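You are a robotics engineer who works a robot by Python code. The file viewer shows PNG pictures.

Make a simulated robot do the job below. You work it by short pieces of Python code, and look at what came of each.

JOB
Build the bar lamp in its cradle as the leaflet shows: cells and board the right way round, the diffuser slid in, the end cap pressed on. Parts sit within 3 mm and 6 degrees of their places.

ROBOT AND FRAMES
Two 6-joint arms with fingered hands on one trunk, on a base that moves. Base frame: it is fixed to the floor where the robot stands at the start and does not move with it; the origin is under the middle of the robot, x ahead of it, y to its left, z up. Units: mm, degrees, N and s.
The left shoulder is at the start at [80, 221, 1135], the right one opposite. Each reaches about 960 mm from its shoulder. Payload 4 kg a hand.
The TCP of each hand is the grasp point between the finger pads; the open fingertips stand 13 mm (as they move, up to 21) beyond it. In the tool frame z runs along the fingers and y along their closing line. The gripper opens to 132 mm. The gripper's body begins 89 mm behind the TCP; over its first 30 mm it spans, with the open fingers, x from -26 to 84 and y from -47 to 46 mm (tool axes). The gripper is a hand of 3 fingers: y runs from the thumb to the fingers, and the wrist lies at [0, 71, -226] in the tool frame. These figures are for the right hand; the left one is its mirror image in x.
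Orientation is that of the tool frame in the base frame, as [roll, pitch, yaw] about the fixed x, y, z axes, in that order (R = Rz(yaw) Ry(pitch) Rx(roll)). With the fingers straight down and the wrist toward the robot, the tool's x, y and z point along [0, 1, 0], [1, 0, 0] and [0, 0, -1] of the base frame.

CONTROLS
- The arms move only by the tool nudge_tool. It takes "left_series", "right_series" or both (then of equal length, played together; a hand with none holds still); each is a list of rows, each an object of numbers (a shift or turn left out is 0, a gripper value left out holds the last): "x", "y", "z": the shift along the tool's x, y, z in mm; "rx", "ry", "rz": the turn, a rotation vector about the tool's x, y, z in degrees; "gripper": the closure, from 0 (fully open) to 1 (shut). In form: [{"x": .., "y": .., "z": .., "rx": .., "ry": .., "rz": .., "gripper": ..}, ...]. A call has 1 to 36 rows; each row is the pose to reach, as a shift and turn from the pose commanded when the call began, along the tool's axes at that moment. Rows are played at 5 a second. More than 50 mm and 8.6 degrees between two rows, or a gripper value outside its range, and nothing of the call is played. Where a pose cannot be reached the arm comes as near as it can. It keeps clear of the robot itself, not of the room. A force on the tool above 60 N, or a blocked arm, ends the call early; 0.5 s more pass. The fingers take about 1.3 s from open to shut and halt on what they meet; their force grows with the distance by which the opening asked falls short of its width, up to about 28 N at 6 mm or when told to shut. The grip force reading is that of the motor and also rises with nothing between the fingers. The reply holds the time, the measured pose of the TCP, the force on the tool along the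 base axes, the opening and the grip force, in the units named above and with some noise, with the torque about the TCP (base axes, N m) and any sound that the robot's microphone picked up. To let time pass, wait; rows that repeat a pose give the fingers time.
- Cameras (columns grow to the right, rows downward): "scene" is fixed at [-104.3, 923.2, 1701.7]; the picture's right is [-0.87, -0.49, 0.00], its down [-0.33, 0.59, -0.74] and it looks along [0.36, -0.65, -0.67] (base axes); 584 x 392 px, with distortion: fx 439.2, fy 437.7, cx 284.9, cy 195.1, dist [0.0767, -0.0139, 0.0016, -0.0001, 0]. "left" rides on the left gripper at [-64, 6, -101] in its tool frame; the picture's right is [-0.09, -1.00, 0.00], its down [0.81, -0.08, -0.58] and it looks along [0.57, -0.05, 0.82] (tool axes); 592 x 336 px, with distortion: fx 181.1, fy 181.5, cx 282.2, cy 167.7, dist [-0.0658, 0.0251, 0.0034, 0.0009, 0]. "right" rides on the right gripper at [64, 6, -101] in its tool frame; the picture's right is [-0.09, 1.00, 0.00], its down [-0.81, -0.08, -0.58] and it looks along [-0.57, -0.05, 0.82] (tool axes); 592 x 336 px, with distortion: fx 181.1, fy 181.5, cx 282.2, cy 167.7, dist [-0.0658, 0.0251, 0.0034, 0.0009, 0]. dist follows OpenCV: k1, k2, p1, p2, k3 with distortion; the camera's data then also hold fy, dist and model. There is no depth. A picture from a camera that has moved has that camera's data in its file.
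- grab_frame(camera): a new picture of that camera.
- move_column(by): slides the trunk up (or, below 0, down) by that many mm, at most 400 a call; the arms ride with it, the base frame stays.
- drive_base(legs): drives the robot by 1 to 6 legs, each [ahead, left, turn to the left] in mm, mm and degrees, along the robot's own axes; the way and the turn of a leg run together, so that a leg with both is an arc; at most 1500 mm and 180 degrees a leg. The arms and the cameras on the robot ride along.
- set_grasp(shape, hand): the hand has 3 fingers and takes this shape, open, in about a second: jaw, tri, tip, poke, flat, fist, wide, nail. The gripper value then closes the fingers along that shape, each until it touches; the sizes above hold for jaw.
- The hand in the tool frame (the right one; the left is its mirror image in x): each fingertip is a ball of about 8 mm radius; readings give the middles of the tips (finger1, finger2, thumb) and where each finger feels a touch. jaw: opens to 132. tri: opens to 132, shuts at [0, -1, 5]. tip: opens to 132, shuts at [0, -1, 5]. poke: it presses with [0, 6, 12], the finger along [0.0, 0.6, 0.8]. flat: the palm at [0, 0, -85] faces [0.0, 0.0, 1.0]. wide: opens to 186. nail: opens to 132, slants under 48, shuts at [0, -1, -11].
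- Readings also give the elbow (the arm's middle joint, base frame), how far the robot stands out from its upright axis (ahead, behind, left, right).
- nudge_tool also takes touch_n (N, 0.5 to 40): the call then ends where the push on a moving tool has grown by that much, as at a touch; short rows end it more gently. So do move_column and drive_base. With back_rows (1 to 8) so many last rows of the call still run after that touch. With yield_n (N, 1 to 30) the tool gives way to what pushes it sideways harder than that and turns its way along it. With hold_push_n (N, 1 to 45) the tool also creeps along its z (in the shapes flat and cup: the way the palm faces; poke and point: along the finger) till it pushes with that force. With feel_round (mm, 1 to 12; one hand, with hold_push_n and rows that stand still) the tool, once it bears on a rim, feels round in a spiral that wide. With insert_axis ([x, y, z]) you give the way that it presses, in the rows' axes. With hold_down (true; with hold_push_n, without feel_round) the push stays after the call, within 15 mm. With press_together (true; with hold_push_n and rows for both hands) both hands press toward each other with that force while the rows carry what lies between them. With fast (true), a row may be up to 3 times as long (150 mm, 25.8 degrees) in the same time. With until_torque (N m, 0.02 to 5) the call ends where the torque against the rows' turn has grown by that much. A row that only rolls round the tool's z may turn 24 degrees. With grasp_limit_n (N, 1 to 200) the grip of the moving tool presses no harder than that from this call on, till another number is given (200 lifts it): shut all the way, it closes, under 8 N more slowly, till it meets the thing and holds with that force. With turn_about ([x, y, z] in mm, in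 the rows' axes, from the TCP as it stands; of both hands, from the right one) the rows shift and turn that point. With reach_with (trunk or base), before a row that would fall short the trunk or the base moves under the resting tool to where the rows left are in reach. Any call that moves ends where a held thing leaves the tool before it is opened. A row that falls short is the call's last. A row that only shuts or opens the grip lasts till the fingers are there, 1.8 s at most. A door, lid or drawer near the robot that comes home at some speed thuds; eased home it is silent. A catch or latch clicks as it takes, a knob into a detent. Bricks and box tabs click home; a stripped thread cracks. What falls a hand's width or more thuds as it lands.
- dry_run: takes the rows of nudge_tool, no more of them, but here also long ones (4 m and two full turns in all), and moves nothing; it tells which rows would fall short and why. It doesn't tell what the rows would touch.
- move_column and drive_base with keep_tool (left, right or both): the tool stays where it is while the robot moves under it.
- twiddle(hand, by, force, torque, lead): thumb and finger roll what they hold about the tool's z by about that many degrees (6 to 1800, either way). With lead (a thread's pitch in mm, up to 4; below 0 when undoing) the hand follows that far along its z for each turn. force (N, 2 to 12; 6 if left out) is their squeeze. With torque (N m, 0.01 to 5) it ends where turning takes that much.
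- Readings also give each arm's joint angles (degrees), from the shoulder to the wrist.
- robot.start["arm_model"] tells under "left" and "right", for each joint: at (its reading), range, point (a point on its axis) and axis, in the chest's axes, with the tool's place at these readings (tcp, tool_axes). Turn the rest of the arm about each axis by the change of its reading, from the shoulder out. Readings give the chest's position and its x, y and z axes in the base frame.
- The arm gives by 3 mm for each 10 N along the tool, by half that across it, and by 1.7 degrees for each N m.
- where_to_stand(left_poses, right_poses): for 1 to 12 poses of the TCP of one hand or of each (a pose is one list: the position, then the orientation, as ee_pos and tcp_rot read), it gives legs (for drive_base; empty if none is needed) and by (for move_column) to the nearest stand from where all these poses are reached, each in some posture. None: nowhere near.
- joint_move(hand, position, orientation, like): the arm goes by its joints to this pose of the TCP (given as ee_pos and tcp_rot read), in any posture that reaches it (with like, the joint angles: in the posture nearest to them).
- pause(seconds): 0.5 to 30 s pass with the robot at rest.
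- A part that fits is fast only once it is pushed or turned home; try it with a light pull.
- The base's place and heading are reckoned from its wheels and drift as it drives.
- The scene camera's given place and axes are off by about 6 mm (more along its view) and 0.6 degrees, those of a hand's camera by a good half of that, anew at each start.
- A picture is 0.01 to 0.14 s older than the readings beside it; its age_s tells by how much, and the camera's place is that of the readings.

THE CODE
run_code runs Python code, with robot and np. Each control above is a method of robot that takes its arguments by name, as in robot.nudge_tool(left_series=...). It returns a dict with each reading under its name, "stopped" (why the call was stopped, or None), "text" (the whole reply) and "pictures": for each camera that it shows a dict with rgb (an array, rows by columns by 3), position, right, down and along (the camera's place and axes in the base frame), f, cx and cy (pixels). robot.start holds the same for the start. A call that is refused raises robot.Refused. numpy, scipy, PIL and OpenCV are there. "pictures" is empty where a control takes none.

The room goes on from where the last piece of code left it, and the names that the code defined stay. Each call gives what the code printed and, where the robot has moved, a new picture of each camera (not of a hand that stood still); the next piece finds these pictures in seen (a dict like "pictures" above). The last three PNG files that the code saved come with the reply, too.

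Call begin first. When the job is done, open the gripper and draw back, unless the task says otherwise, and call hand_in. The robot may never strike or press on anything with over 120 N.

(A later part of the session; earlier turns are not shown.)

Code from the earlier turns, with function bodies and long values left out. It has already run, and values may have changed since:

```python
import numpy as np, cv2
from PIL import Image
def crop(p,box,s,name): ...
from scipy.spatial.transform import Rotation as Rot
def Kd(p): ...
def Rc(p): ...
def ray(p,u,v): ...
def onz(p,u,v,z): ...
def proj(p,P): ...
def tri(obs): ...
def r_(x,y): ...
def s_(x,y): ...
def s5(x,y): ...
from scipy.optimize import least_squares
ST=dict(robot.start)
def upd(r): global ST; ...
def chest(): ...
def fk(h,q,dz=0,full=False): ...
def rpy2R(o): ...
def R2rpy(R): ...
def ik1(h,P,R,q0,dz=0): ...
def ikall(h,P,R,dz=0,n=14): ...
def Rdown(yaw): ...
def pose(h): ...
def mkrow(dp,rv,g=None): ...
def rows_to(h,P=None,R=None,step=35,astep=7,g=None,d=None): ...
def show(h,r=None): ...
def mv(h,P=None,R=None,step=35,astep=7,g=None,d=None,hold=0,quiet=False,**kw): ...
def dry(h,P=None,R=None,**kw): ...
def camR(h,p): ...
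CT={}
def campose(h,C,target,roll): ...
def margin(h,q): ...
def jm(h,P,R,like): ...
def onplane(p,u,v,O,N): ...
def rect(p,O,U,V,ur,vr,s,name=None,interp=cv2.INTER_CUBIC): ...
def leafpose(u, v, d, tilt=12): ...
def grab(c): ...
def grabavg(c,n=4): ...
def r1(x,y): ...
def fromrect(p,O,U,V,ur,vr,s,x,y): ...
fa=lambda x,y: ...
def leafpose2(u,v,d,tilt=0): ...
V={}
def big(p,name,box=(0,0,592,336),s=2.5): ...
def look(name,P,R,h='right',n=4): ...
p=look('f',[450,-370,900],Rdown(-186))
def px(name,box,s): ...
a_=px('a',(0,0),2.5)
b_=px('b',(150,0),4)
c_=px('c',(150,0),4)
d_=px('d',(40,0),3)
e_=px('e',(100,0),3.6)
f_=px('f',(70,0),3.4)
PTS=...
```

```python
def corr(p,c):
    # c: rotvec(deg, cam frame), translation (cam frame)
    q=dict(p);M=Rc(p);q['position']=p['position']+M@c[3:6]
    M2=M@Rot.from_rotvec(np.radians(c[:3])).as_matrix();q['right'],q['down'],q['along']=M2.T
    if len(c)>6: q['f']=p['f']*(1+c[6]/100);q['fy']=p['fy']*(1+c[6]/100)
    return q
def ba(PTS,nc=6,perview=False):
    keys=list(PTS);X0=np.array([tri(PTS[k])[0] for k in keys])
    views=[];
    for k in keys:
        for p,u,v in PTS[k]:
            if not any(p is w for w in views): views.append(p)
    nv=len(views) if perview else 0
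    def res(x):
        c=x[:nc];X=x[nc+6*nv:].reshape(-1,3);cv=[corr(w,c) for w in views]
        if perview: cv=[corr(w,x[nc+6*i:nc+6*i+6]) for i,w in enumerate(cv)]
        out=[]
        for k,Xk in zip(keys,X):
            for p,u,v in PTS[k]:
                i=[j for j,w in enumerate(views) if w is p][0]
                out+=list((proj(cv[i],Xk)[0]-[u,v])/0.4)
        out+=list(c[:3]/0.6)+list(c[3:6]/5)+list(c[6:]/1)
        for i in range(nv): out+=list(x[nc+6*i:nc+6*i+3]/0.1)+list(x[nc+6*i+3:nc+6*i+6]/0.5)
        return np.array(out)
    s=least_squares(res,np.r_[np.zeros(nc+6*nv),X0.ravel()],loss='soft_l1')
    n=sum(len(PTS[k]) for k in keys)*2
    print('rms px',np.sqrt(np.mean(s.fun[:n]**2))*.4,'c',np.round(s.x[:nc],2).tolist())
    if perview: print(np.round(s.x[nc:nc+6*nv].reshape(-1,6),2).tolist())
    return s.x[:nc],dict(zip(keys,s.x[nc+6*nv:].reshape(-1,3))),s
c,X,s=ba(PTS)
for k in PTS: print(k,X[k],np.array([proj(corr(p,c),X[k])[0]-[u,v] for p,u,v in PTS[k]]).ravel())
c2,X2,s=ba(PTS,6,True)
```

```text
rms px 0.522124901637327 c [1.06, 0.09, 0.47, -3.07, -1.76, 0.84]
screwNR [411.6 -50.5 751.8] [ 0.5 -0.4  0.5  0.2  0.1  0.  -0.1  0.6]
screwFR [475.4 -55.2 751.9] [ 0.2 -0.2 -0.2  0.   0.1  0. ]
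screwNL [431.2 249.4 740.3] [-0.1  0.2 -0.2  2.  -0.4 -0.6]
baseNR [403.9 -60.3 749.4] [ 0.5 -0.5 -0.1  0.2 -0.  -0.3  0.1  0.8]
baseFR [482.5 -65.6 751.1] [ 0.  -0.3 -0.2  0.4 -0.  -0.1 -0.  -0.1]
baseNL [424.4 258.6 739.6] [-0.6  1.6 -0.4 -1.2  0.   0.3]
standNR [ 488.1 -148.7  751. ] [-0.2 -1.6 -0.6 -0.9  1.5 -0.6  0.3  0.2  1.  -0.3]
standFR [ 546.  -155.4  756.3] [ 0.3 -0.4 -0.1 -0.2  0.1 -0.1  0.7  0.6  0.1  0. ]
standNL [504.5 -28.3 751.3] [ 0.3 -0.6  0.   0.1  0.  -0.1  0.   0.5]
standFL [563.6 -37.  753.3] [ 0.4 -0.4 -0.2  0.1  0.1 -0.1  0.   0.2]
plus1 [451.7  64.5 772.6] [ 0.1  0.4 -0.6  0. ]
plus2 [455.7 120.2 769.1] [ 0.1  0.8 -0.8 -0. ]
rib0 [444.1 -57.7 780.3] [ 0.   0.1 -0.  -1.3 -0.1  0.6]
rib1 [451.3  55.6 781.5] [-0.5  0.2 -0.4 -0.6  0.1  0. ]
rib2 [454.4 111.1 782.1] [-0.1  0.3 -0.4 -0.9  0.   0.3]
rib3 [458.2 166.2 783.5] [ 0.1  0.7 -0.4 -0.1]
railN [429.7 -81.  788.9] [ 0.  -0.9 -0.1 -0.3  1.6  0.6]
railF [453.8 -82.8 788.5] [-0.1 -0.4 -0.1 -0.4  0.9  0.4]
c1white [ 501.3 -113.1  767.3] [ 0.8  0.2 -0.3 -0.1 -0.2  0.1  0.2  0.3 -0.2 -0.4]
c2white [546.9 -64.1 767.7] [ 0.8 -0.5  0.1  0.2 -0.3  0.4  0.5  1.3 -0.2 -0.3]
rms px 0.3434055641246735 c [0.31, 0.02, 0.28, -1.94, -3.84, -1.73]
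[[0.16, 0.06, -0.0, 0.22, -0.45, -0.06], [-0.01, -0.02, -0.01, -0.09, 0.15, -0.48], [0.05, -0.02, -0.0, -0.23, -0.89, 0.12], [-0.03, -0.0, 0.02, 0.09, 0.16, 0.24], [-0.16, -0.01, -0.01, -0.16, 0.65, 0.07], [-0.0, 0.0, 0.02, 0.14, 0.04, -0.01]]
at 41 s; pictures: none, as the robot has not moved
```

```python
import time
t=time.time()
rs=[robot.grab_frame(camera='right') for i in range(10)]
print(time.time()-t, rs[0].keys())
print(np.array([r['pictures']['right']['position'] for r in rs]))
print(np.round([np.degrees(Rot.from_matrix(Rc(r['pictures']['right'])@Rc(rs[0]['pictures']['right']).T).as_rotvec()) for r in rs],2).tolist())
rs=[robot.pause(seconds=0.5) for i in range(8)]
for r in rs: print(r['right_ee_pos'],r['right_tcp_rot'],r['right_joint angles'],r['chest position'],r['chest axes'],r['robot x, y, heading'],r['right_ft_force'])
upd(rs[-1]);print(fk('right',ST['right_joint angles'])[0],R2rpy(fk('right',ST['right_joint angles'])[1]))
```

```text
7.394372940063477 dict_keys(['stopped', 'text', 'taken', 'pictures'])
[[ 387.4 -358.7  997.5]
 [ 387.4 -358.7  997.5]
 [ 387.4 -358.7  997.5]
 [ 387.4 -358.7  997.5]
 [ 387.4 -358.7  997.5]
 [ 387.4 -358.7  997.5]
 [ 387.4 -358.7  997.5]
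 [ 387.4 -358.7  997.5]
 [ 387.4 -358.7  997.5]
 [ 387.4 -358.7  997.5]]
[[0.0, -0.0, -0.0], [0.0, -0.0, -0.0], [0.0, -0.0, -0.0], [0.0, -0.0, -0.0], [0.0, -0.0, -0.0], [0.0, -0.0, -0.0], [0.0, -0.0, -0.0], [0.0, -0.0, -0.0], [0.0, -0.0, -0.0], [0.0, -0.0, -0.0]]
[451.6, -371.3, 896.7] [180.0, 0.2, 173.9] [9.0, 20.5, 0.0, 80.2, -40.2, -96.1, -98.8] [-125.5, -0.2, 1434.4] [[1.0, 0.0006, -0.0017], [-0.0006, 1.0, 0.0002], [0.0017, -0.0002, 1.0]] [-131.8, 0.8, -0.4] [-0.1, 0.3, 0.8]
[451.6, -371.3, 896.7] [180.0, 0.2, 173.9] [9.0, 20.5, 0.0, 80.2, -40.2, -96.1, -98.8] [-125.5, -0.2, 1434.4] [[1.0, 0.0006, -0.0017], [-0.0006, 1.0, 0.0002], [0.0017, -0.0002, 1.0]] [-131.8, 0.8, -0.4] [0.4, 0.0, -0.8]
[451.6, -371.3, 896.7] [180.0, 0.2, 173.9] [9.0, 20.5, 0.0, 80.2, -40.2, -96.1, -98.8] [-125.5, -0.2, 1434.4] [[1.0, 0.0006, -0.0017], [-0.0006, 1.0, 0.0002], [0.0017, -0.0002, 1.0]] [-131.8, 0.8, -0.4] [0.7, -0.3, -0.6]
[451.6, -371.3, 896.7] [180.0, 0.2, 173.9] [9.0, 20.5, 0.0, 80.2, -40.2, -96.1, -98.8] [-125.5, -0.2, 1434.4] [[1.0, 0.0006, -0.0017], [-0.0006, 1.0, 0.0002], [0.0017, -0.0002, 1.0]] [-131.8, 0.8, -0.4] [-0.5, 0.6, -0.6]
[451.6, -371.3, 896.7] [180.0, 0.2, 173.9] [9.0, 20.5, 0.0, 80.2, -40.2, -96.1, -98.8] [-125.5, -0.2, 1434.4] [[1.0, 0.0006, -0.0017], [-0.0006, 1.0, 0.0002], [0.0017, -0.0002, 1.0]] [-131.8, 0.8, -0.4] [-0.4, -0.5, -0.4]
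[451.6, -371.3, 896.7] [180.0, 0.2, 173.9] [9.0, 20.5, 0.0, 80.2, -40.2, -96.1, -98.8] [-125.5, -0.2, 1434.4] [[1.0, 0.0006, -0.0017], [-0.0006, 1.0, 0.0002], [0.0017, -0.0002, 1.0]] [-131.8, 0.8, -0.4] [-0.7, -0.7, 0.2]
[451.6, -371.3, 896.7] [180.0, 0.2, 173.9] [9.0, 20.5, 0.0, 80.2, -40.2, -96.1, -98.8] [-125.5, -0.2, 1434.4] [[1.0, 0.0006, -0.0017], [-0.0006, 1.0, 0.0002], [0.0017, -0.0002, 1.0]] [-131.8, 0.8, -0.4] [0.5, -0.5, 0.0]
[451.6, -371.3, 896.7] [180.0, 0.2, 173.9] [9.0, 20.5, 0.0, 80.2, -40.2, -96.1, -98.8] [-125.5, -0.2, 1434.4] [[1.0, 0.0006, -0.0017], [-0.0006, 1.0, 0.0002], [0.0017, -0.0002, 1.0]] [-131.8, 0.8, -0.4] [1.1, 0.0, 0.6]
[ 450.3 -370.8  897.1] [180.    0.4 173.8]
at 45 s; pictures: scene
```

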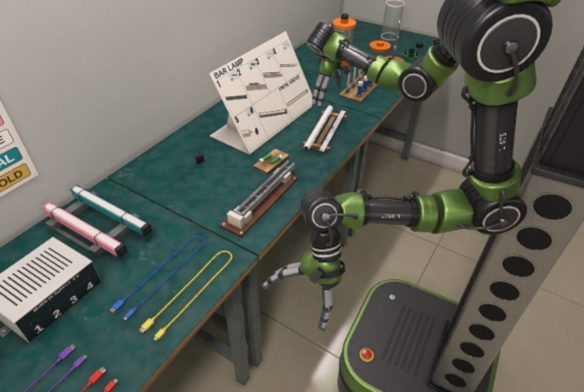

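```python
CN={'right':(np.array([64,6,-101.]),CT['right'][1]),'left':(np.array([-64,6,-101.]),CT['left'][1])}
def cam2tool(h,p):
    R=Rc(p)@CN[h][1].T; return p['position']-R@CN[h][0],R
log=[]
cum=np.zeros(3)
for d in [(0,0,0),(0,20,0),(0,20,0),(0,20,0),(20,0,0),(0,0,-20),(0,-20,0),(0,-20,0),(0,-20,0),(-20,0,0),(0,0,20)]:
    r=upd(robot.nudge_tool(right_series=[mkrow(d,(0,0,0))]*3));cum+=d
    p=r['pictures'].get('right') or grab('right')
    log.append((cum.copy(),pose('right'),fk('right',ST['right_joint angles']),cam2tool('right',p),p))
Rr=log[0][3][1];Pr=log[0][3][0]
np.set_printoptions(precision=2)
for cum,a,b,c_2,p in log:
    f=lambda t:np.r_[t[0]-(Pr+Rr@cum),np.degrees(Rot.from_matrix(t[1]@Rr.T).as_rotvec())]
    print(cum,f(a),f(b),f(c_2))
```

```text
[0. 0. 0.] [ 0.74  0.42 -0.18  0.17  0.11 -0.07] [-0.53  0.9   0.26  0.17 -0.07 -0.13] [ 0.  0.  0. -0.  0. -0.]
[ 0. 20.  0.] [ 0.74  1.63  0.28  0.17  0.11 -0.07] [-0.47  3.01  0.72  0.12 -0.03 -0.14] [ 0.98  1.52  0.28 -0.01  0.08  0.02]
[ 0. 40.  0.] [-0.45  1.44 -0.17  0.17  0.11 -0.07] [-0.11  1.24  1.29  0.14 -0.15 -0.15] [ 0.39  0.29 -0.9  -0.09 -0.06 -0.06]
[ 0. 60.  0.] [ 0.65  0.06 -0.81  0.07  0.12 -0.07] [-1.25  0.85  0.93  0.05 -0.08 -0.19] [-1.14  1.95 -1.37  0.02  0.03 -0.01]
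[20. 60.  0.] [-0.26  2.16 -0.5   0.18  0.21 -0.07] [-0.52  2.04  0.48  0.18 -0.03 -0.21] [ 0.    1.88 -1.42  0.03  0.    0.08]
[ 20.  60. -20.] [-0.16  3.19 -0.8   0.17  0.11 -0.07] [-1.78  2.87  0.37  0.15 -0.1  -0.15] [-1.25  3.44 -2.44  0.07 -0.09  0.04]
[ 20.  40. -20.] [-2.16  1.48 -1.25  0.28  0.2  -0.07] [-3.83  2.67 -1.02  0.31 -0.01 -0.11] [-2.7   1.97 -2.31  0.17 -0.    0.02]
[ 20.  20. -20.] [-2.56  2.77 -1.61  0.28  0.2  -0.07] [-3.66  2.82  0.1   0.28 -0.03 -0.16] [-3.    3.16 -0.75  0.07  0.01  0.08]
[ 20.   0. -20.] [-3.86  2.26  0.54  0.27  0.1  -0.07] [-4.1   2.44  0.65  0.26 -0.11 -0.15] [-3.38  2.32 -0.35  0.22 -0.07 -0.01]
[  0.   0. -20.] [-2.35  4.06  1.22  0.17  0.11 -0.07] [-3.9   2.43  1.3   0.19 -0.11 -0.16] [-3.09  2.3  -0.09  0.03 -0.01 -0.07]
[0. 0. 0.] [-1.86  0.32  1.42  0.18  0.21 -0.07] [-2.55  0.41  1.01  0.2  -0.06 -0.19] [-2.51 -0.07  0.75  0.11  0.11 -0.06]
at 53 s; pictures: scene
```

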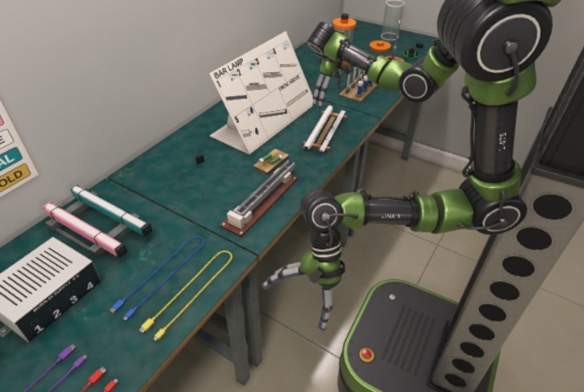

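```python
np.set_printoptions(precision=1)
def sweep(h,P,base,yaws,q0):
    # base: (x,y,z) of chest
    c,_=chest();P=np.array(P,float)-(np.array(base)-c);q=q0;out=[]
    for yw in yaws:
        q1,e=ik1(h,P,Rdown(yw),q)
        if e<1: q=q1
        out.append(int(margin(h,q1)) if e<1 else -1)
    return out
yaws=[-95,-110,-135,-160,-180,-210,-240,-270,-285]
q0=[-20,20,0,80,-20,-70,-150]
for base in [(-125,0,1435),(-30,0,1435),(-30,0,1490),(0,-60,1480),(0,0,1520)]:
    print(base)
    for n,P in dict(cellB=(545,-85,770),bay1=(453,85,800),bay2=(456,138,800),board=(425,-380,780),up=(450,-200,880),cap=(755,0,770)).items():
        print('   ',n,sweep('right',P,base,yaws,q0))
```

```text
(-125, 0, 1435)
    cellB [25, 35, 10, -1, -1, -1, -1, -1, -1]
    bay1 [45, 48, 34, -1, -1, -1, -1, -1, -1]
    bay2 [38, 29, -1, -1, -1, -1, -1, -1, -1]
    board [-1, -1, 31, 49, 37, 21, 10, 6, 6]
    up [1, 19, 37, 23, 12, -1, -1, -1, -1]
    cap [-1, -1, -1, -1, -1, -1, -1, -1, -1]
(-30, 0, 1435)
    cellB [24, 44, 46, 32, 24, 18, -1, -1, -1]
    bay1 [48, 43, 29, 16, 9, 3, 2, 5, 9]
    bay2 [52, 43, 30, 20, 16, -1, -1, -1, -1]
    board [-1, -1, 26, 48, 35, 17, 3, -1, -1]
    up [2, 20, 34, 18, 6, -1, -1, -1, -1]
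    cap [-1, -1, -1, -1, -1, -1, -1, -1, -1]
(-30, 0, 1490)
    cellB [30, 51, 42, 26, -1, -1, -1, -1, -1]
    bay1 [55, 52, 38, 27, 10, -1, -1, -1, -1]
    bay2 [48, 42, 25, -1, -1, -1, -1, -1, -1]
    board [-1, -1, 31, 56, 43, 25, 12, 5, 4]
    up [3, 24, 41, 25, 13, -1, -1, -1, -1]
    cap [-1, -1, -1, -1, -1, -1, -1, -1, -1]
(0, -60, 1480)
    cellB [40, 55, 46, 32, -1, -1, -1, -1, -1]
    bay1 [56, 47, 34, 19, -1, -1, -1, -1, -1]
    bay2 [41, 32, -1, -1, -1, -1, -1, -1, -1]
    board [-1, 0, 40, 49, 35, 18, 5, -1, -1]
    up [16, 35, 34, 18, 6, -1, -1, -1, -1]
    cap [-1, -1, -1, -1, -1, -1, -1, -1, -1]
(0, 0, 1520)
    cellB [36, 49, 40, 24, -1, -1, -1, -1, -1]
    bay1 [57, 53, 39, 28, -1, -1, -1, -1, -1]
    bay2 [45, 38, 14, -1, -1, -1, -1, -1, -1]
    board [-1, -1, 32, 61, 47, 29, 17, 10, 8]
    up [5, 27, 45, 28, 16, 0, -1, -1, -1]
    cap [-1, -1, -1, -1, -1, -1, -1, -1, -1]
at 53 s; pictures: none, as the robot has not moved
```

```python
def marg(h,P,R,base,q0):
    c,_=chest();q,e=ik1(h,np.array(P,float)-(np.array(base)-c),R,q0)
    return (int(margin(h,q)) if e<1 else -1),q
for bx,by in [(-125,0),(-60,0),(-20,0),(10,0),(-20,60),(10,60),(-20,120)]:
    print((bx,by))
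    for n,P,yw in [('cellB',(545,-83,765),-275),('board',(425,-380,775),-260)]:
        print('   ',n,[(z,marg('right',P,Rdown(yw),(bx,by,z),[0,35,0,45,0,-105,0])[0]) for z in range(1300,1589,35)])
```

```text
(-125, 0)
    cellB [(1300, -1), (1335, -1), (1370, -1), (1405, -1), (1440, -1), (1475, -1), (1510, -1), (1545, -1), (1580, -1)]
    board [(1300, -1), (1335, -1), (1370, -1), (1405, 1), (1440, 10), (1475, -1), (1510, -1), (1545, -1), (1580, -1)]
(-60, 0)
    cellB [(1300, -1), (1335, -1), (1370, 8), (1405, -1), (1440, -1), (1475, -1), (1510, -1), (1545, -1), (1580, -1)]
    board [(1300, -1), (1335, -1), (1370, -1), (1405, -1), (1440, 0), (1475, 8), (1510, 18), (1545, -1), (1580, -1)]
(-20, 0)
    cellB [(1300, -1), (1335, -1), (1370, -1), (1405, 4), (1440, -1), (1475, -1), (1510, -1), (1545, -1), (1580, -1)]
    board [(1300, -1), (1335, -1), (1370, -1), (1405, -1), (1440, -1), (1475, 4), (1510, 12), (1545, 23), (1580, -1)]
(10, 0)
    cellB [(1300, -1), (1335, -1), (1370, -1), (1405, -1), (1440, 7), (1475, -1), (1510, -1), (1545, -1), (1580, -1)]
    board [(1300, -1), (1335, -1), (1370, -1), (1405, -1), (1440, -1), (1475, 3), (1510, 10), (1545, 18), (1580, -1)]
(-20, 60)
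    cellB [(1300, -1), (1335, -1), (1370, -1), (1405, 0), (1440, 14), (1475, -1), (1510, -1), (1545, -1), (1580, -1)]
    board [(1300, -1), (1335, -1), (1370, -1), (1405, -1), (1440, 2), (1475, 8), (1510, 17), (1545, -1), (1580, -1)]
(10, 60)
    cellB [(1300, -1), (1335, -1), (1370, -1), (1405, -1), (1440, 4), (1475, 17), (1510, -1), (1545, -1), (1580, -1)]
    board [(1300, -1), (1335, -1), (1370, -1), (1405, -1), (1440, 0), (1475, 7), (1510, 14), (1545, 24), (1580, -1)]
(-20, 120)
    cellB [(1300, -1), (1335, -1), (1370, -1), (1405, -1), (1440, 10), (1475, -1), (1510, -1), (1545, -1), (1580, -1)]
    board [(1300, -1), (1335, -1), (1370, -1), (1405, 1), (1440, 7), (1475, 15), (1510, 10), (1545, -1), (1580, -1)]
at 53 s; pictures: none, as the robot has not moved
```

```python
r=mv('right',[330,-300,1020],Rdown(-160))
print(ikall('left',[280,330,1020],Rdown(-20),n=8))
r=jm('left',[280,330,1020],Rdown(-20),[10,0,0,110,-40,-90,-110])
```

```text
right pos [331.1, -298.0, 1018.7] rot [179.9, 0.0, -159.9] F [1.2, -0.1, 0.4] T [0.0, 0.03, 0.0] open 132.0 grip 0.0 q [1.9, 3.5, 0.0, 124.8, -38.5, -106.7, -130.5] 
   > right joints allow a turn about the tool's z of: [10.0, -50.0]
[array([  7.9,  -3.1,   0. , 132.5, 144. , 104.7,  44.9]), array([   7.9,   -3.1,    0. ,  132.5,  -36. , -104.7, -135.1])]
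plan [   7.9   -3.1    0.   132.5  -36.  -104.7 -135.1] 0.0
left pos [280.8, 329.3, 1019.6] rot [-180.0, 0.0, -19.9] F [0.2, 0.1, 0.0] T [0.03, -0.03, -0.02] open 131.7 grip 0.0 q [8.0, -3.3, 0.0, 132.8, -35.8, -104.6, -135.1]
at 58 s; pictures: scene, right, left
```

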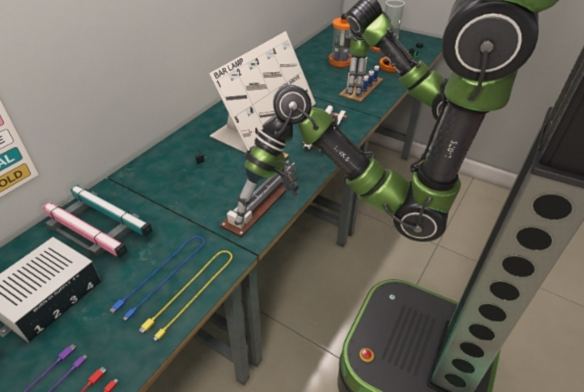

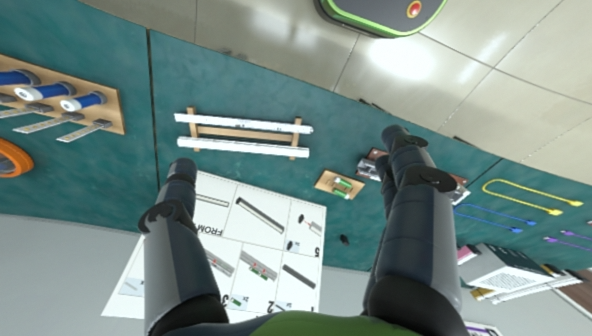

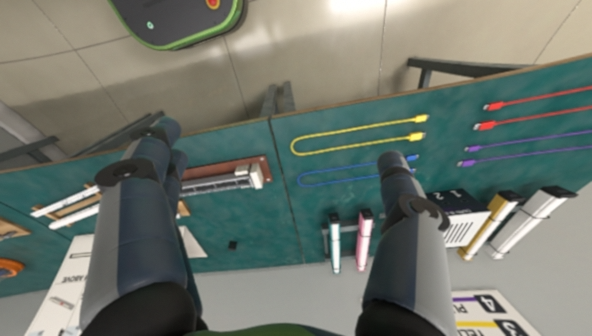

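```python
r=upd(robot.drive_base(legs=[[122,60,0]])); print(r['stopped'],r['robot x, y, heading'],r['chest position'])
OFF={'right':np.zeros(3),'left':np.zeros(3)}
def est(h,p=None):
    # fused tool pose
    P1,R1_=pose(h);P2,R2_=fk(h,ST[h+'_joint angles']);R2_=Rot.from_matrix(R2_).as_matrix()
    Ps=[P1];Rs=[R1_]
    if p is not None:
        P3,R3=cam2tool(h,p);Ps.append(P3);Rs.append(R3)
    return np.mean(Ps,0),Rot.from_matrix(Rs).mean().as_matrix(),(P2,R2_)
def snap(h,n=3):
    p=grabavg(h,n);p['ee']=pose(h);p['q']=list(ST[h+'_joint angles']);p['fk']=fk(h,p['q']);p['tips']=np.array(ST[h+'_fingertips']);p['hand']=h
    return p
def look(name,P,R,h='right',n=3):
    r=mv(h,P,R,quiet=True); upd(robot.pause(seconds=0.6)); V[name]=snap(h,n); show(h); return V[name]
def Rt(yaw,tx=0,ty=0): return Rdown(yaw)@Rot.from_euler('xy',[tx,ty],degrees=True).as_matrix()
V_old=V;V={}
CAL=[([470,-80,900],Rt(-95)),([480,-20,860],Rt(-95,0,20)),([460,-120,860],Rt(-100,0,-20)),([460,60,860],Rt(-94)),([470,40,870],Rt(-140,0,15)),([480,-60,880],Rt(-176)),([470,60,870],Rt(-176,0,15)),([490,-120,860],Rt(-180,0,-15)),([470,-130,850],Rt(-215)),([450,-170,850],Rt(-250,-10,0)),([480,-60,950],Rt(-140,-15,10)),([520,-60,850],Rt(-120,-15,0))]
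q=ST['right_joint angles']
for P,R in CAL:
    q1,e=ik1('right',np.array(P,float),R,q);print(P,q1,round(e,1),margin('right',q1))
    if e<1:q=q1
```

```text
None [-11.0, 57.3, 0.0] [-8.7, 59.8, 1433.7]
[470, -80, 900] [ -14.8   -5.1    0.   112.9  -13.4  -70.  -159.9] 0.0 12.056434294298526
[480, -20, 860] [ -32.9    4.8    0.    93.   -38.3  -75.7 -147.2] 0.0 24.814667539229333
[460, -120, 860] [   4.2  -11.2    0.   109.7   13.6  -56.5 -170. ] 0.0 1.9694708850009874
[460, 60, 860] [ -35.3    1.6    0.    98.9  -25.7  -69.6 -138.4] 0.0 33.556560524890074
[470, 40, 870] [ -36.3   17.9    0.    78.2  -42.3 -103.5 -106.9] 0.0 11.464794638806282
[480, -60, 880] [ -23.     9.3    0.    92.9  -40.8 -111.5  -83.4] 0.0 3.505114153806133
[470, 60, 870] [ -32.6   25.9    0.    64.2  -32.2 -115.   -77.4] 24.6 1.4210854715202004e-14
[490, -120, 860] [-17.2  -0.4   0.   99.9 -42.7 -97.  -73.8] 0.0 17.957257934414898
[470, -130, 850] [ -10.3    6.6    0.    89.4  -31.1 -115.   -56.2] 31.8 1.4210854715202004e-14
[450, -170, 850] [   0.7   -2.1    0.    99.6  -11.4 -115.   -25.3] 41.8 1.4210854715202004e-14
[480, -60, 950] [ -17.3   14.     0.    99.7  -28.7 -110.1 -125.9] 0.0 4.94262518643022
[520, -60, 850] [ -13.5   11.3    0.    87.1  -17.2  -80.2 -136.3] 0.0 34.82591548505799
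at 60 s; pictures: scene, right, left
```

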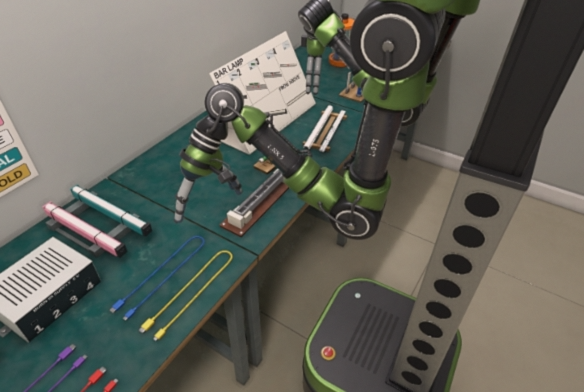

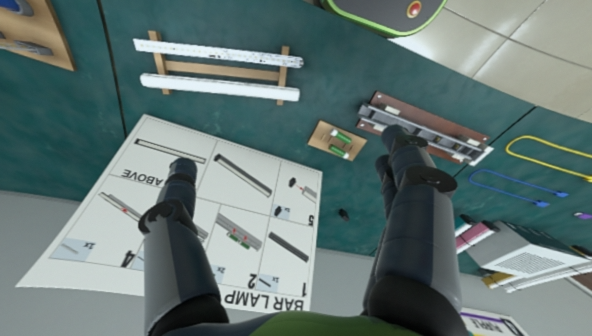

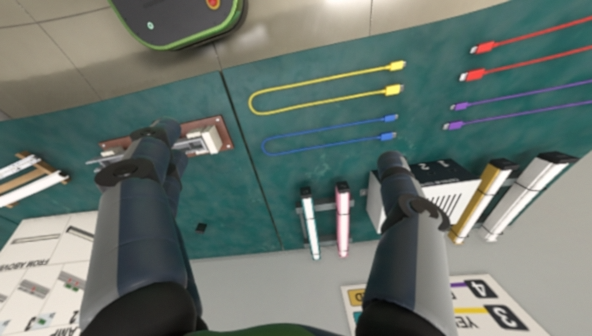

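```python
r=upd(robot.move_column(by=60))
CAL=[([470,-80,900],Rt(-100)),([480,-20,865],Rt(-95,0,20)),([460,-100,865],Rt(-115,0,-20)),([460,60,860],Rt(-94)),([470,40,875],Rt(-140,0,15)),([480,-60,880],Rt(-176)),([470,60,870],Rt(-176,0,0)),([490,-120,860],Rt(-180,0,-15)),([470,-130,860],Rt(-215,10,0)),([480,-60,950],Rt(-140,-10,10)),([520,-60,855],Rt(-120,-15,0))]
q=ST['right_joint angles']
for i,(P,R) in enumerate(CAL):
    q1,e=ik1('right',np.array(P,float),R,q)
    if e<1 and margin('right',q1)>4:
        q=q1;look('r%d'%i,P,R)
    else: print('skip',i,q1)
ims=[V[k]['rgb'] for k in V]
while len(ims)%3: ims.append(ims[0]*0)
Image.fromarray(np.vstack([np.hstack(ims[i:i+3]) for i in range(0,len(ims),3)])).save('a.png')
```

```text
right pos [469.7, -82.5, 900.4] rot [-179.9, 0.1, -100.0] F [0.0, -0.2, 1.1] T [0.01, 0.04, 0.0] open 132.0 grip 0.1 q [-15.5, -6.1, 0.0, 103.7, -18.3, -61.5, -151.1] 
right pos [480.7, -19.3, 859.5] rot [179.9, -19.9, -95.1] F [0.0, -0.1, -0.5] T [-0.02, 0.01, 0.0] open 132.0 grip 0.0 q [-32.9, 5.2, 0.0, 82.6, -40.4, -68.0, -140.5] 
right pos [459.2, -99.4, 867.7] rot [180.0, 20.0, -115.1] F [-0.3, 0.2, -0.6] T [-0.04, -0.01, 0.03] open 132.0 grip 0.1 q [-4.3, -13.2, 0.0, 102.8, -6.9, -45.9, -140.5] 
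right pos [462.1, 60.9, 862.9] rot [-179.9, -0.1, -94.2] F [0.2, -0.5, -0.3] T [0.01, 0.0, -0.02] open 132.0 grip 0.1 q [-35.3, 1.8, 0.0, 89.4, -27.9, -61.2, -133.6] 
right pos [469.9, 39.1, 873.8] rot [-179.8, -15.1, -139.7] F [0.8, -0.3, 0.1] T [-0.01, -0.02, -0.05] open 132.0 grip 0.0 q [-36.4, 18.3, 0.0, 68.3, -41.5, -96.2, -100.6] 
right pos [479.2, -61.7, 879.0] rot [-179.9, -0.1, -176.0] F [-0.3, 0.3, 0.6] T [0.0, -0.02, 0.0] open 132.0 grip 0.1 q [-22.9, 8.7, 0.0, 83.6, -38.8, -103.8, -76.8] 
right pos [468.6, 64.2, 871.8] rot [180.0, -0.1, -176.0] F [1.1, -0.2, -0.4] T [0.02, 0.0, -0.01] open 132.0 grip 0.1 q [-36.9, 17.9, 0.0, 69.9, -34.7, -108.6, -62.4] 
right pos [491.8, -120.1, 855.3] rot [179.8, 14.9, 179.7] F [-0.1, -1.0, -0.5] T [0.03, -0.04, 0.01] open 132.0 grip 0.0 q [-17.1, 0.0, 0.0, 88.7, -42.2, -89.1, -66.3] 
skip 8 [ -13.9   14.8    0.    68.   -35.1 -115.   -49.5]
right pos [478.5, -64.1, 952.3] rot [170.1, -9.8, -140.0] F [-0.1, -0.2, 1.3] T [-0.02, 0.02, -0.01] open 132.0 grip 0.1 q [-19.3, 10.0, 0.0, 95.0, -31.8, -100.4, -120.7] 
right pos [520.0, -60.6, 853.4] rot [165.3, 0.0, -119.9] F [0.0, 0.7, -0.1] T [0.03, 0.01, -0.02] open 132.0 grip 0.0 q [-13.7, 11.2, 0.0, 78.0, -18.1, -71.1, -133.3]
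at 85 s; pictures: scene, right, left, a.png
```

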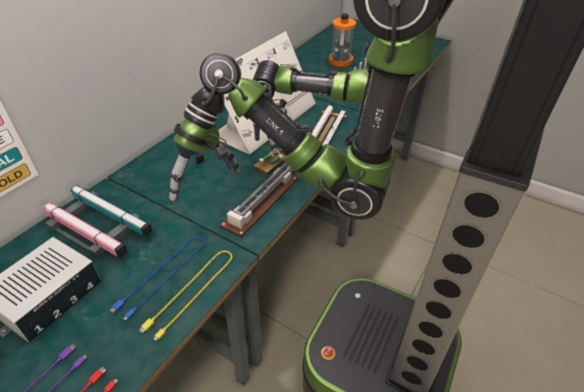

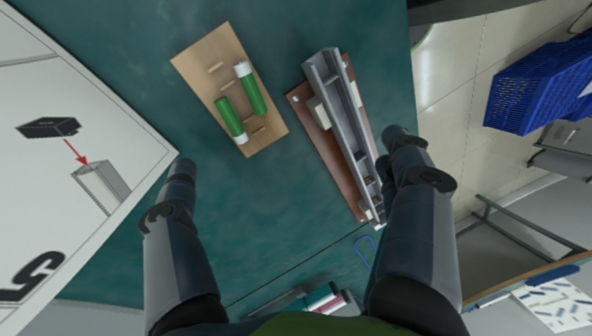

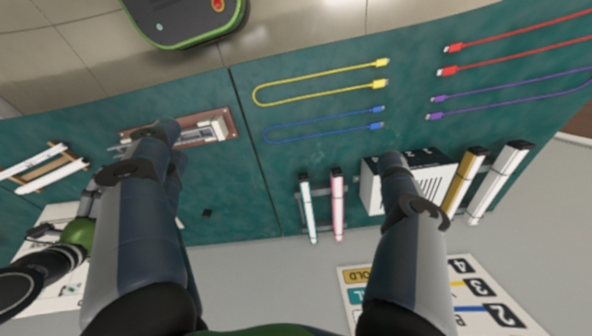

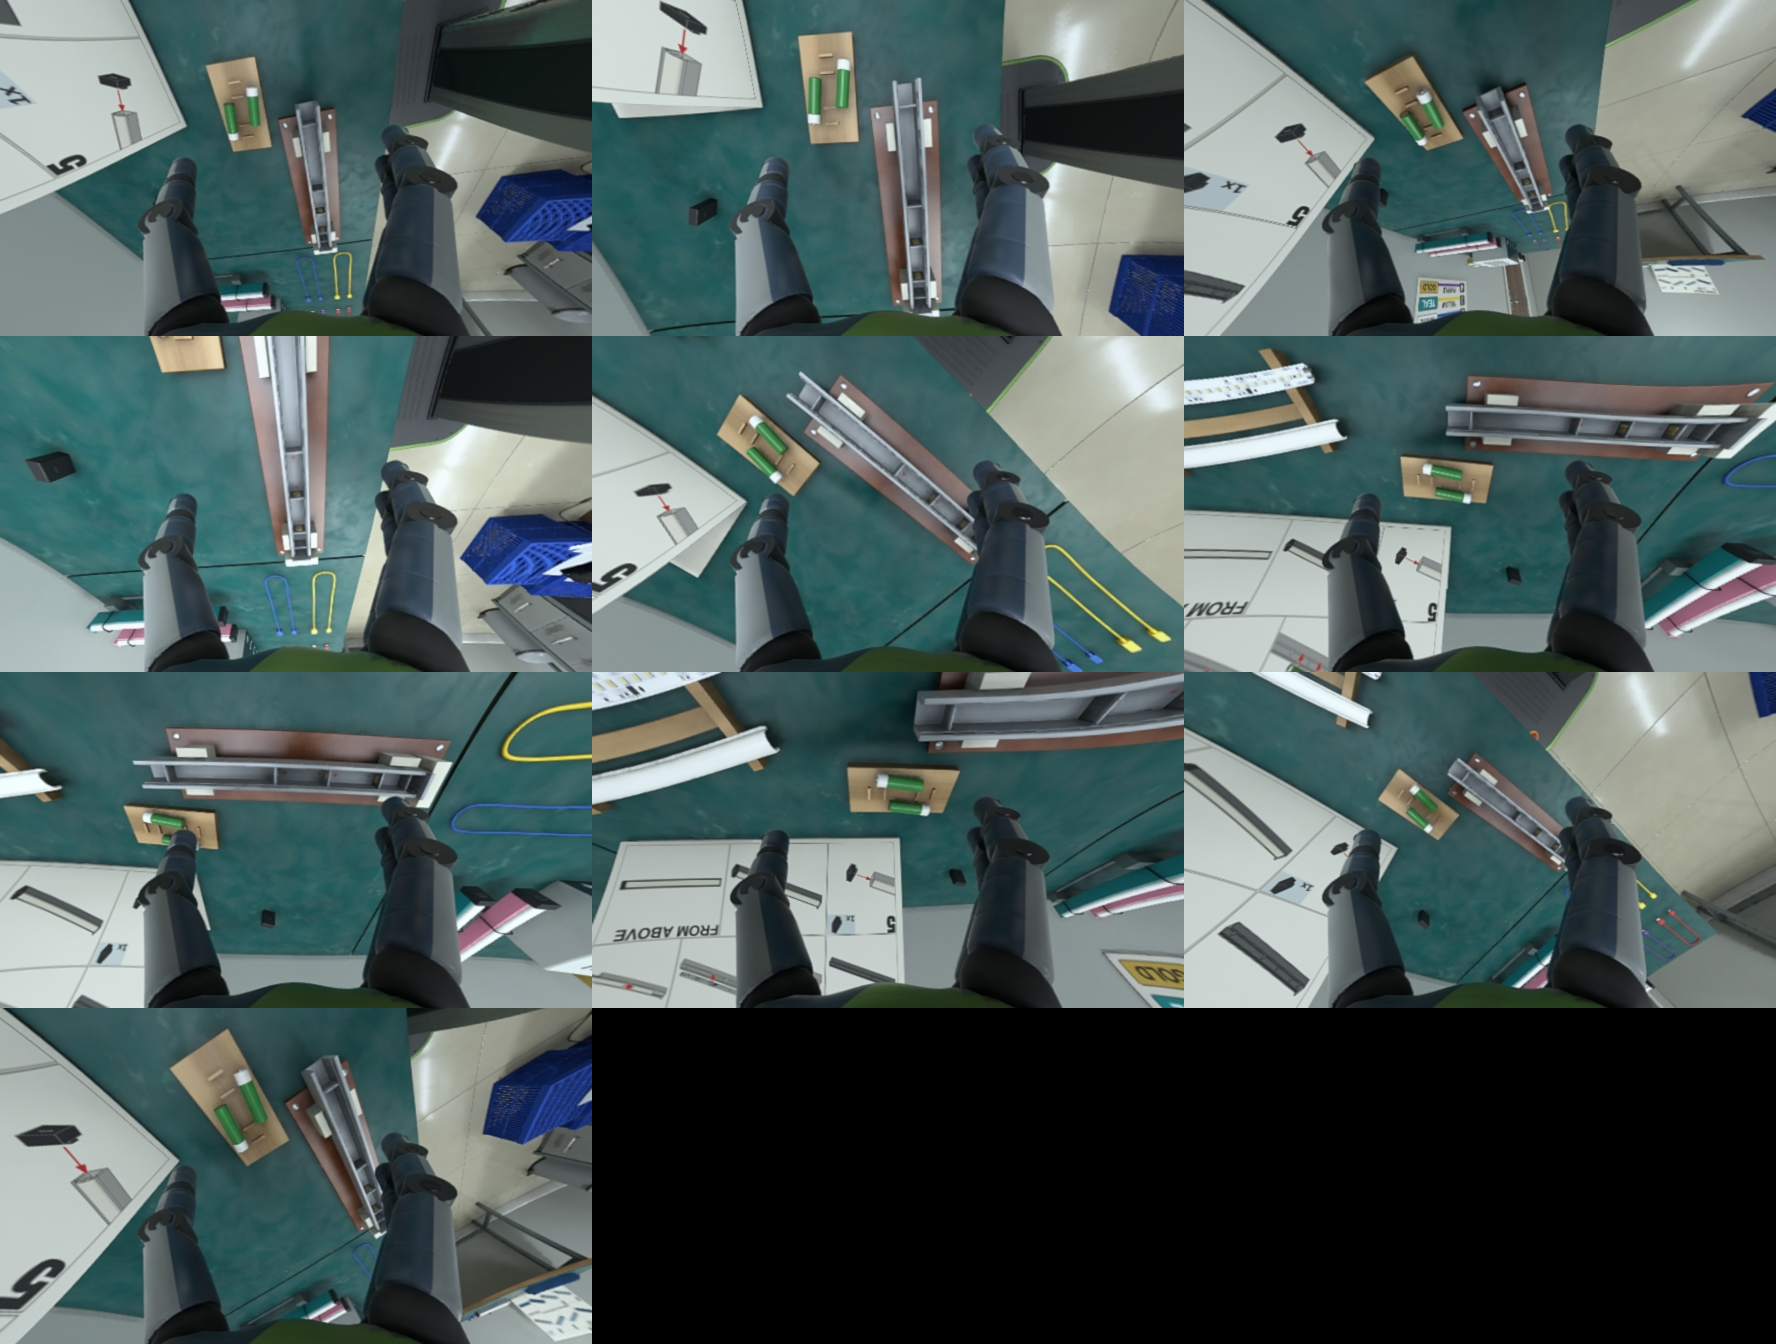

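```python
c0=np.array([0.5,0.05,0.35,-2.3,-3.2,-1.0])
EX=np.array([1.,0,0]);EY=np.array([0,1.,0]);EZ=np.array([0,0,1.])
def top(p,z,xr,yr,s,name=None):
    # picture as seen from the robot: right = -y, up = +x
    return rect(p,[0,0,z],-EY,EX,(-yr[1],-yr[0]),xr,s,name)
def hp(im,s):
    g=im.astype(np.float32).mean(2);g=np.log(g+10)
    return cv2.GaussianBlur(g,(0,0),0.7*s)-cv2.GaussianBlur(g,(0,0),5*s)
ims=[]
for k in ['r0','r1','r3','r4','r5','r10']:
    im=top(corr(V[k],c0),746,(340,720),(-260,240),1.2);ims.append(np.clip(128+hp(im,1.2)*1200,0,255).astype(np.uint8))
Image.fromarray(np.vstack([np.hstack(ims[:3]),np.hstack(ims[3:])])).save('a.png')
```

```text
at 85 s; pictures: a.png
```

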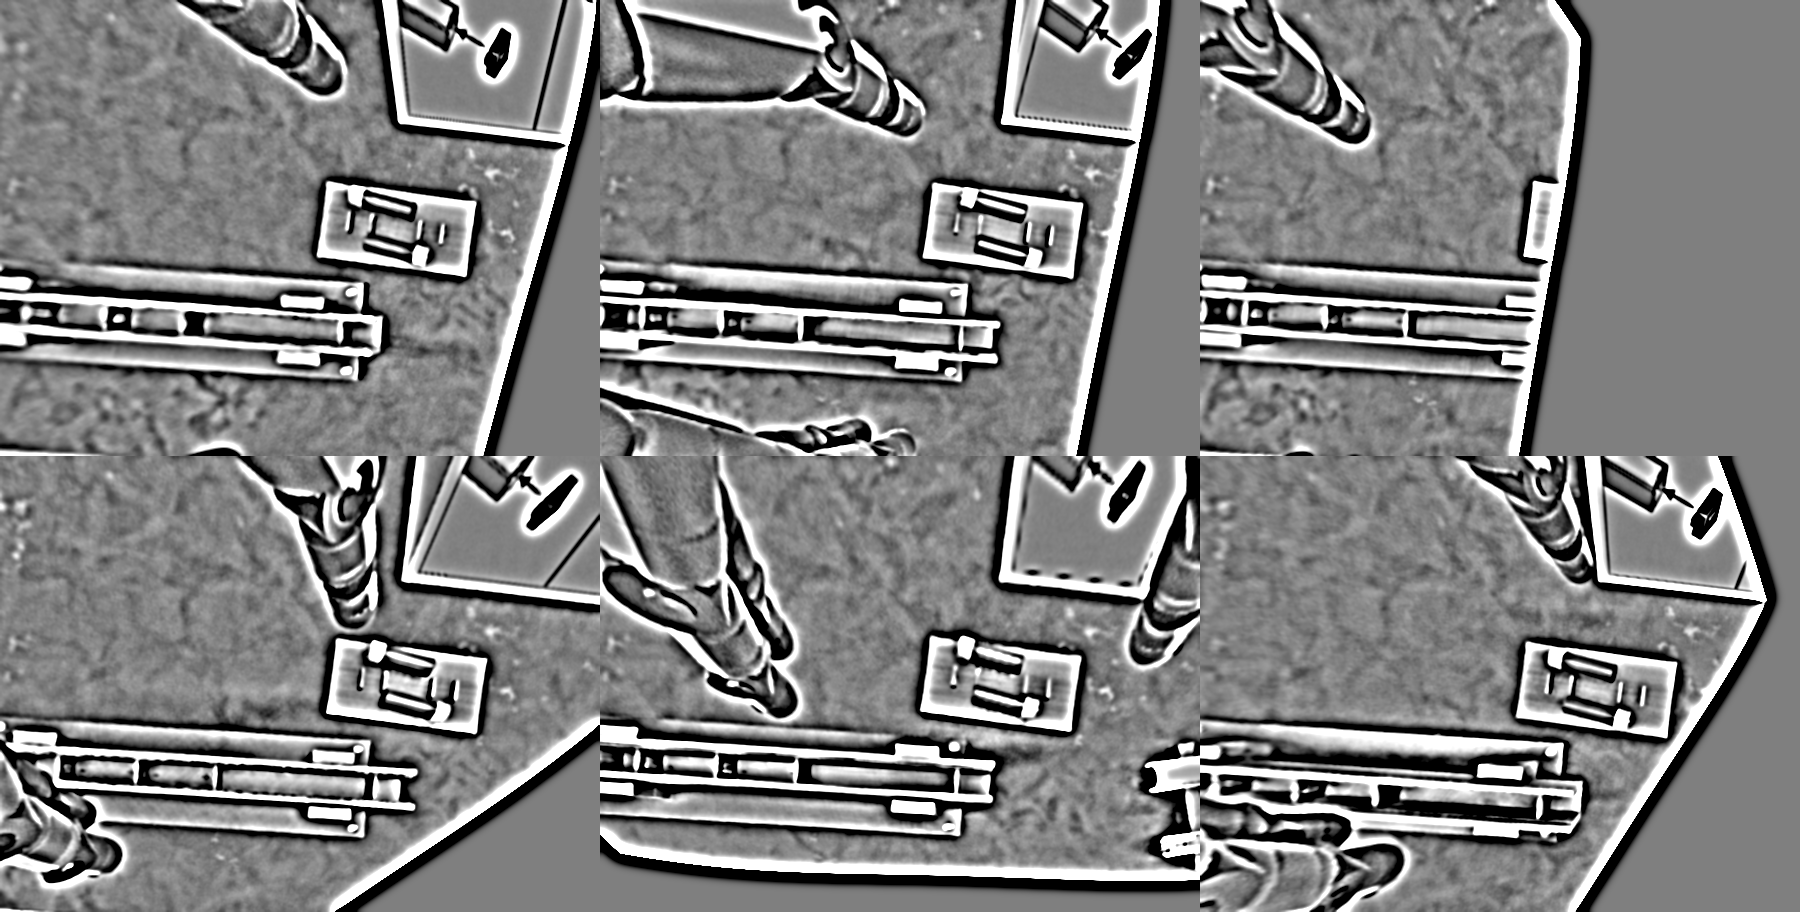

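```python
def setpose(p,C,M):
    q=dict(p);q['position']=np.array(C,float);q['right'],q['down'],q['along']=M.T;return q
def fused(p):
    h=p['hand'];P3,R3=cam2tool(h,p);P1,R1_=p['ee']
    P=(P1+P3)/2;R=Rot.from_matrix([R3,R3,R1_]).mean().as_matrix()
    return setpose(p,P+R@CN[h][0],R@CN[h][1])
def tealmask(rgb):
    f=cv2.GaussianBlur(rgb.astype(np.float32),(0,0),1.0);r,g,b=f[...,0],f[...,1],f[...,2]
    m=(g>r*1.17)&(g>45)&(b<g*1.1)&(b>g*.82)&(g<150)
    return cv2.erode(m.astype(np.uint8),np.ones((7,7),np.uint8),borderValue=0)
XR=(330,800);YR=(-560,330);SS=1.5
def textop(p,z):
    im=top(p,z,XR,YR,SS).astype(np.float32).mean(2)
    q=dict(p);q['rgb']=tealmask(p['rgb'])*255
    m=(rect(q,[0,0,z],-EY,EX,(-YR[1],-YR[0]),XR,SS,None,cv2.INTER_LINEAR)>250).astype(np.float32)
    ys=-np.arange(-YR[1],-YR[0],1/SS);xs=np.arange(XR[1],XR[0],-1/SS)
    D=np.hypot(xs[:,None]-p['position'][0],ys[None,:]-p['position'][1]);m*=D<1.5*(p['position'][2]-z)
    g=np.log(im+10)*m
    nb=lambda s:cv2.GaussianBlur(g,(0,0),s)/(cv2.GaussianBlur(m,(0,0),s)+1e-4)
    return (nb(0.9*SS)-nb(4.5*SS))*m,m
def pix2w(i,j,z): return np.array([XR[1]-i/SS,YR[1]-j/SS,z])
def match(T,m,T2,m2,i,j,hw=24,sr=9):
    if i-hw-sr<0 or j-hw-sr<0 or i+hw+sr>=T.shape[0] or j+hw+sr>=T.shape[1]: return None
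    if m[i-hw:i+hw+1,j-hw:j+hw+1].mean()<.97 or m2[i-hw:i+hw+1,j-hw:j+hw+1].mean()<.97: return None
    r=cv2.matchTemplate(T2[i-hw-sr:i+hw+sr+1,j-hw-sr:j+hw+sr+1],T[i-hw:i+hw+1,j-hw:j+hw+1],cv2.TM_CCOEFF_NORMED)
    a,b=np.unravel_index(r.argmax(),r.shape)
    if r[a,b]<.6 or min(a,b)==0 or max(a,b)==2*sr: return None
    da=.5*(r[a-1,b]-r[a+1,b])/(r[a-1,b]-2*r[a,b]+r[a+1,b]);db=.5*(r[a,b-1]-r[a,b+1])/(r[a,b-1]-2*r[a,b]+r[a,b+1])
    return a-sr+da,b-sr+db,r[a,b]
def pairs(cams,z,sr=9):
    TT=[textop(p,z) for p in cams];M=[]
    for a in range(len(cams)):
        for b in range(a+1,len(cams)):
            ua=[];ub=[]
            for i in range(40,TT[0][0].shape[0]-40,30):
                for j in range(40,TT[0][0].shape[1]-40,30):
                    if not(TT[a][1][i,j] and TT[b][1][i,j]): continue
                    r=match(*TT[a],*TT[b],i,j,sr=sr)
                    if r: ua.append(pix2w(i,j,z));ub.append(pix2w(i+r[0],j+r[1],z))
            if ua: M.append((a,b,normc(cams[a],np.array(ua)),normc(cams[b],np.array(ub))))
    return M
def normc(p,X):
    c=(X-p['position'])@Rc(p);return c/c[:,2:]
def calib(keys,cs,z,it=2,fixz=False,sr=9):
    base=[fused(V[k]) for k in keys];n=len(keys);hs=[V[k]['hand'] for k in keys]
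    x=np.r_[cs['right'],cs['left'],z,np.zeros(6*n)]
    def cams(x): return [corr(corr(b,x[:6] if h=='right' else x[6:12]),x[13+6*i:19+6*i]) for i,(b,h) in enumerate(zip(base,hs))]
    for _ in range(it):
        M=pairs(cams(x),x[12],sr)
        def res(x):
            cc=cams(x);out=[]
            for a,b,na,nb in M:
                W=[]
                for k,nn in((a,na),(b,nb)):
                    d=nn@Rc(cc[k]).T;o=cc[k]['position'];W.append(o+d*((x[12]-o[2])/d[:,2:]))
                out.append(((W[0]-W[1])[:,:2]/0.8).ravel())
            pv=x[13:].reshape(-1,6)
            out+=[x[:3]/.5,x[3:6]/4,x[6:9]/.5,x[9:12]/4,(pv[:,:3]/.06).ravel(),(pv[:,3:]/.5).ravel()]
            return np.concatenate(out)
        s=least_squares(res,x,loss='soft_l1');x=s.x
        nm=sum(len(m[2]) for m in M)
        sd=np.sqrt(np.diag(np.linalg.inv(s.jac.T@s.jac)))
        print(nm,'median mm',np.median(np.abs(s.fun[:2*nm]))*.8,'\n c',np.round(x[:13],2).tolist(),'\n sd',np.round(sd[:13],2).tolist())
    print(np.round(x[13:].reshape(-1,6),2).tolist())
    return x,dict(zip(keys,cams(x)))
x,W=calib(list(V),{'right':c0,'left':np.zeros(6)},746)
```

```text
2340 median mm 0.16869112560766553 
 c [0.18, 0.29, 0.19, -2.4, -2.27, -3.86, 0.0, -0.0, -0.0, 0.0, -0.0, 0.0, 749.4] 
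 sd [0.04, 0.07, 0.09, 0.4, 0.61, 1.04, 0.5, 0.5, 0.5, 4.0, 4.0, 4.0, 0.95]
2289 median mm 0.15338177112681706 
 c [0.17, 0.27, 0.22, -2.38, -2.23, -4.04, 0.0, -0.0, -0.0, -0.0, -0.0, -0.0, 749.46] 
 sd [0.04, 0.07, 0.09, 0.4, 0.61, 1.02, 0.5, 0.5, 0.5, 4.0, 4.0, 4.0, 0.95]
[[0.01, -0.02, -0.01, -0.08, 0.05, 1.1], [0.06, -0.07, -0.02, 0.15, 0.0, -0.79], [-0.03, -0.02, -0.01, 0.02, -0.01, 0.21], [0.0, 0.02, 0.05, 0.03, -0.53, -1.15], [0.07, -0.02, -0.02, -0.1, 0.24, -0.05], [-0.0, 0.01, 0.09, -0.06, -0.29, 0.37], [-0.01, 0.03, 0.02, -0.26, 0.46, -0.38], [-0.06, -0.02, 0.01, -0.01, -0.78, -0.07], [0.03, 0.08, -0.03, -0.13, 0.24, 0.29], [-0.05, 0.02, -0.03, 0.58, 0.21, 0.06]]
at 85 s; pictures: none, as the robot has not moved
```

```python
CS={'right':x[:6].copy(),'left':np.zeros(6)};ZT=float(x[12])
MAP=[0,0]
def addmap(p):
    T,m=textop(p,ZT)
    ys=-np.arange(-YR[1],-YR[0],1/SS);xs=np.arange(XR[1],XR[0],-1/SS)
    D2=(xs[:,None]-p['position'][0])**2+(ys[None,:]-p['position'][1])**2+(p['position'][2]-ZT)**2
    w=m*(1e5/D2)**2
    MAP[0]=MAP[0]+T*w;MAP[1]=MAP[1]+w
for k in W: addmap(W[k])
def loc(p,sr=9,verbose=True,sp=.6,sa=.07):
    b=corr(fused(p),CS[p['hand']]);Tm=(MAP[0]/(MAP[1]+1e-9)).astype(np.float32);mm=(MAP[1]>0).astype(np.float32)
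    c=np.zeros(6)
    for it in range(2):
        q=corr(b,c);T,m=textop(q,ZT);Xa=[];Xb=[]
        for i in range(40,T.shape[0]-40,20):
            for j in range(40,T.shape[1]-40,20):
                if not(m[i,j] and mm[i,j]): continue
                r=match(Tm,mm,T,m,i,j,sr=sr)
                if r: Xa.append(pix2w(i,j,ZT));Xb.append(pix2w(i+r[0],j+r[1],ZT))
        if len(Xa)<5: print('loc: few',len(Xa));return b
        Xa=np.array(Xa);nn=normc(q,np.array(Xb))
        def res(c):
            q=corr(b,c);d=nn@Rc(q).T;o=q['position'];Wp=o+d*((ZT-o[2])/d[:,2:])
            return np.r_[((Wp-Xa)[:,:2]/.7).ravel(),c[:3]/sa,c[3:]/sp]
        s=least_squares(res,c,loss='soft_l1');c=s.x
    if verbose: print('loc n',len(Xa),'med',round(np.median(np.abs(s.fun[:-6]))*.7,2),'dpos',np.round(corr(b,c)['position']-b['position'],2).tolist(),'drot',np.round(c[:3],2).tolist())
    return corr(b,c)
def toolof(q):
    h=q['hand'];c=CS[h];M=Rc(q)@Rot.from_rotvec(np.radians(c[:3])).as_matrix().T
    C=q['position']-M@c[3:6];R=M@CN[h][1].T
    return C-R@CN[h][0],R
from PIL import ImageDraw
def grid(im,ur,vr,s,step=10,sign=(1,1),lab=True):
    I=Image.fromarray(im);d=ImageDraw.Draw(I)
    for u in np.arange(np.ceil(ur[0]/step)*step,ur[1],step):
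        X=(u-ur[0])*s;d.line([X,0,X,8],fill=(255,255,0));d.line([X,I.height-8,X,I.height],fill=(255,255,0));d.text((X+2,8),'%g'%(u*sign[0]),fill=(255,255,0))
    for v in np.arange(np.ceil(vr[0]/step)*step,vr[1],step):
        Y=(vr[1]-v)*s;d.line([0,Y,8,Y],fill=(255,255,0));d.line([I.width-8,Y,I.width,Y],fill=(255,255,0));d.text((10,Y-5),'%g'%(v*sign[1]),fill=(255,255,0))
    return np.array(I)
def topg(p,z,xr,yr,s): return grid(top(p,z,xr,yr,s),(-yr[1],-yr[0]),xr,s,10,(-1,1))
Image.fromarray(np.vstack([topg(W[k],790,(415,490),(-100,230),5) for k in ['r1','r3','r5','r6']])).save('a.png')
Image.fromarray(np.vstack([np.hstack([topg(W[k],762,(480,575),(-160,-20),5) for k in ks]) for ks in (['r1','r2'],['r7','r10'])])).save('b.png')
```

```text
at 85 s; pictures: a.png, b.png
```

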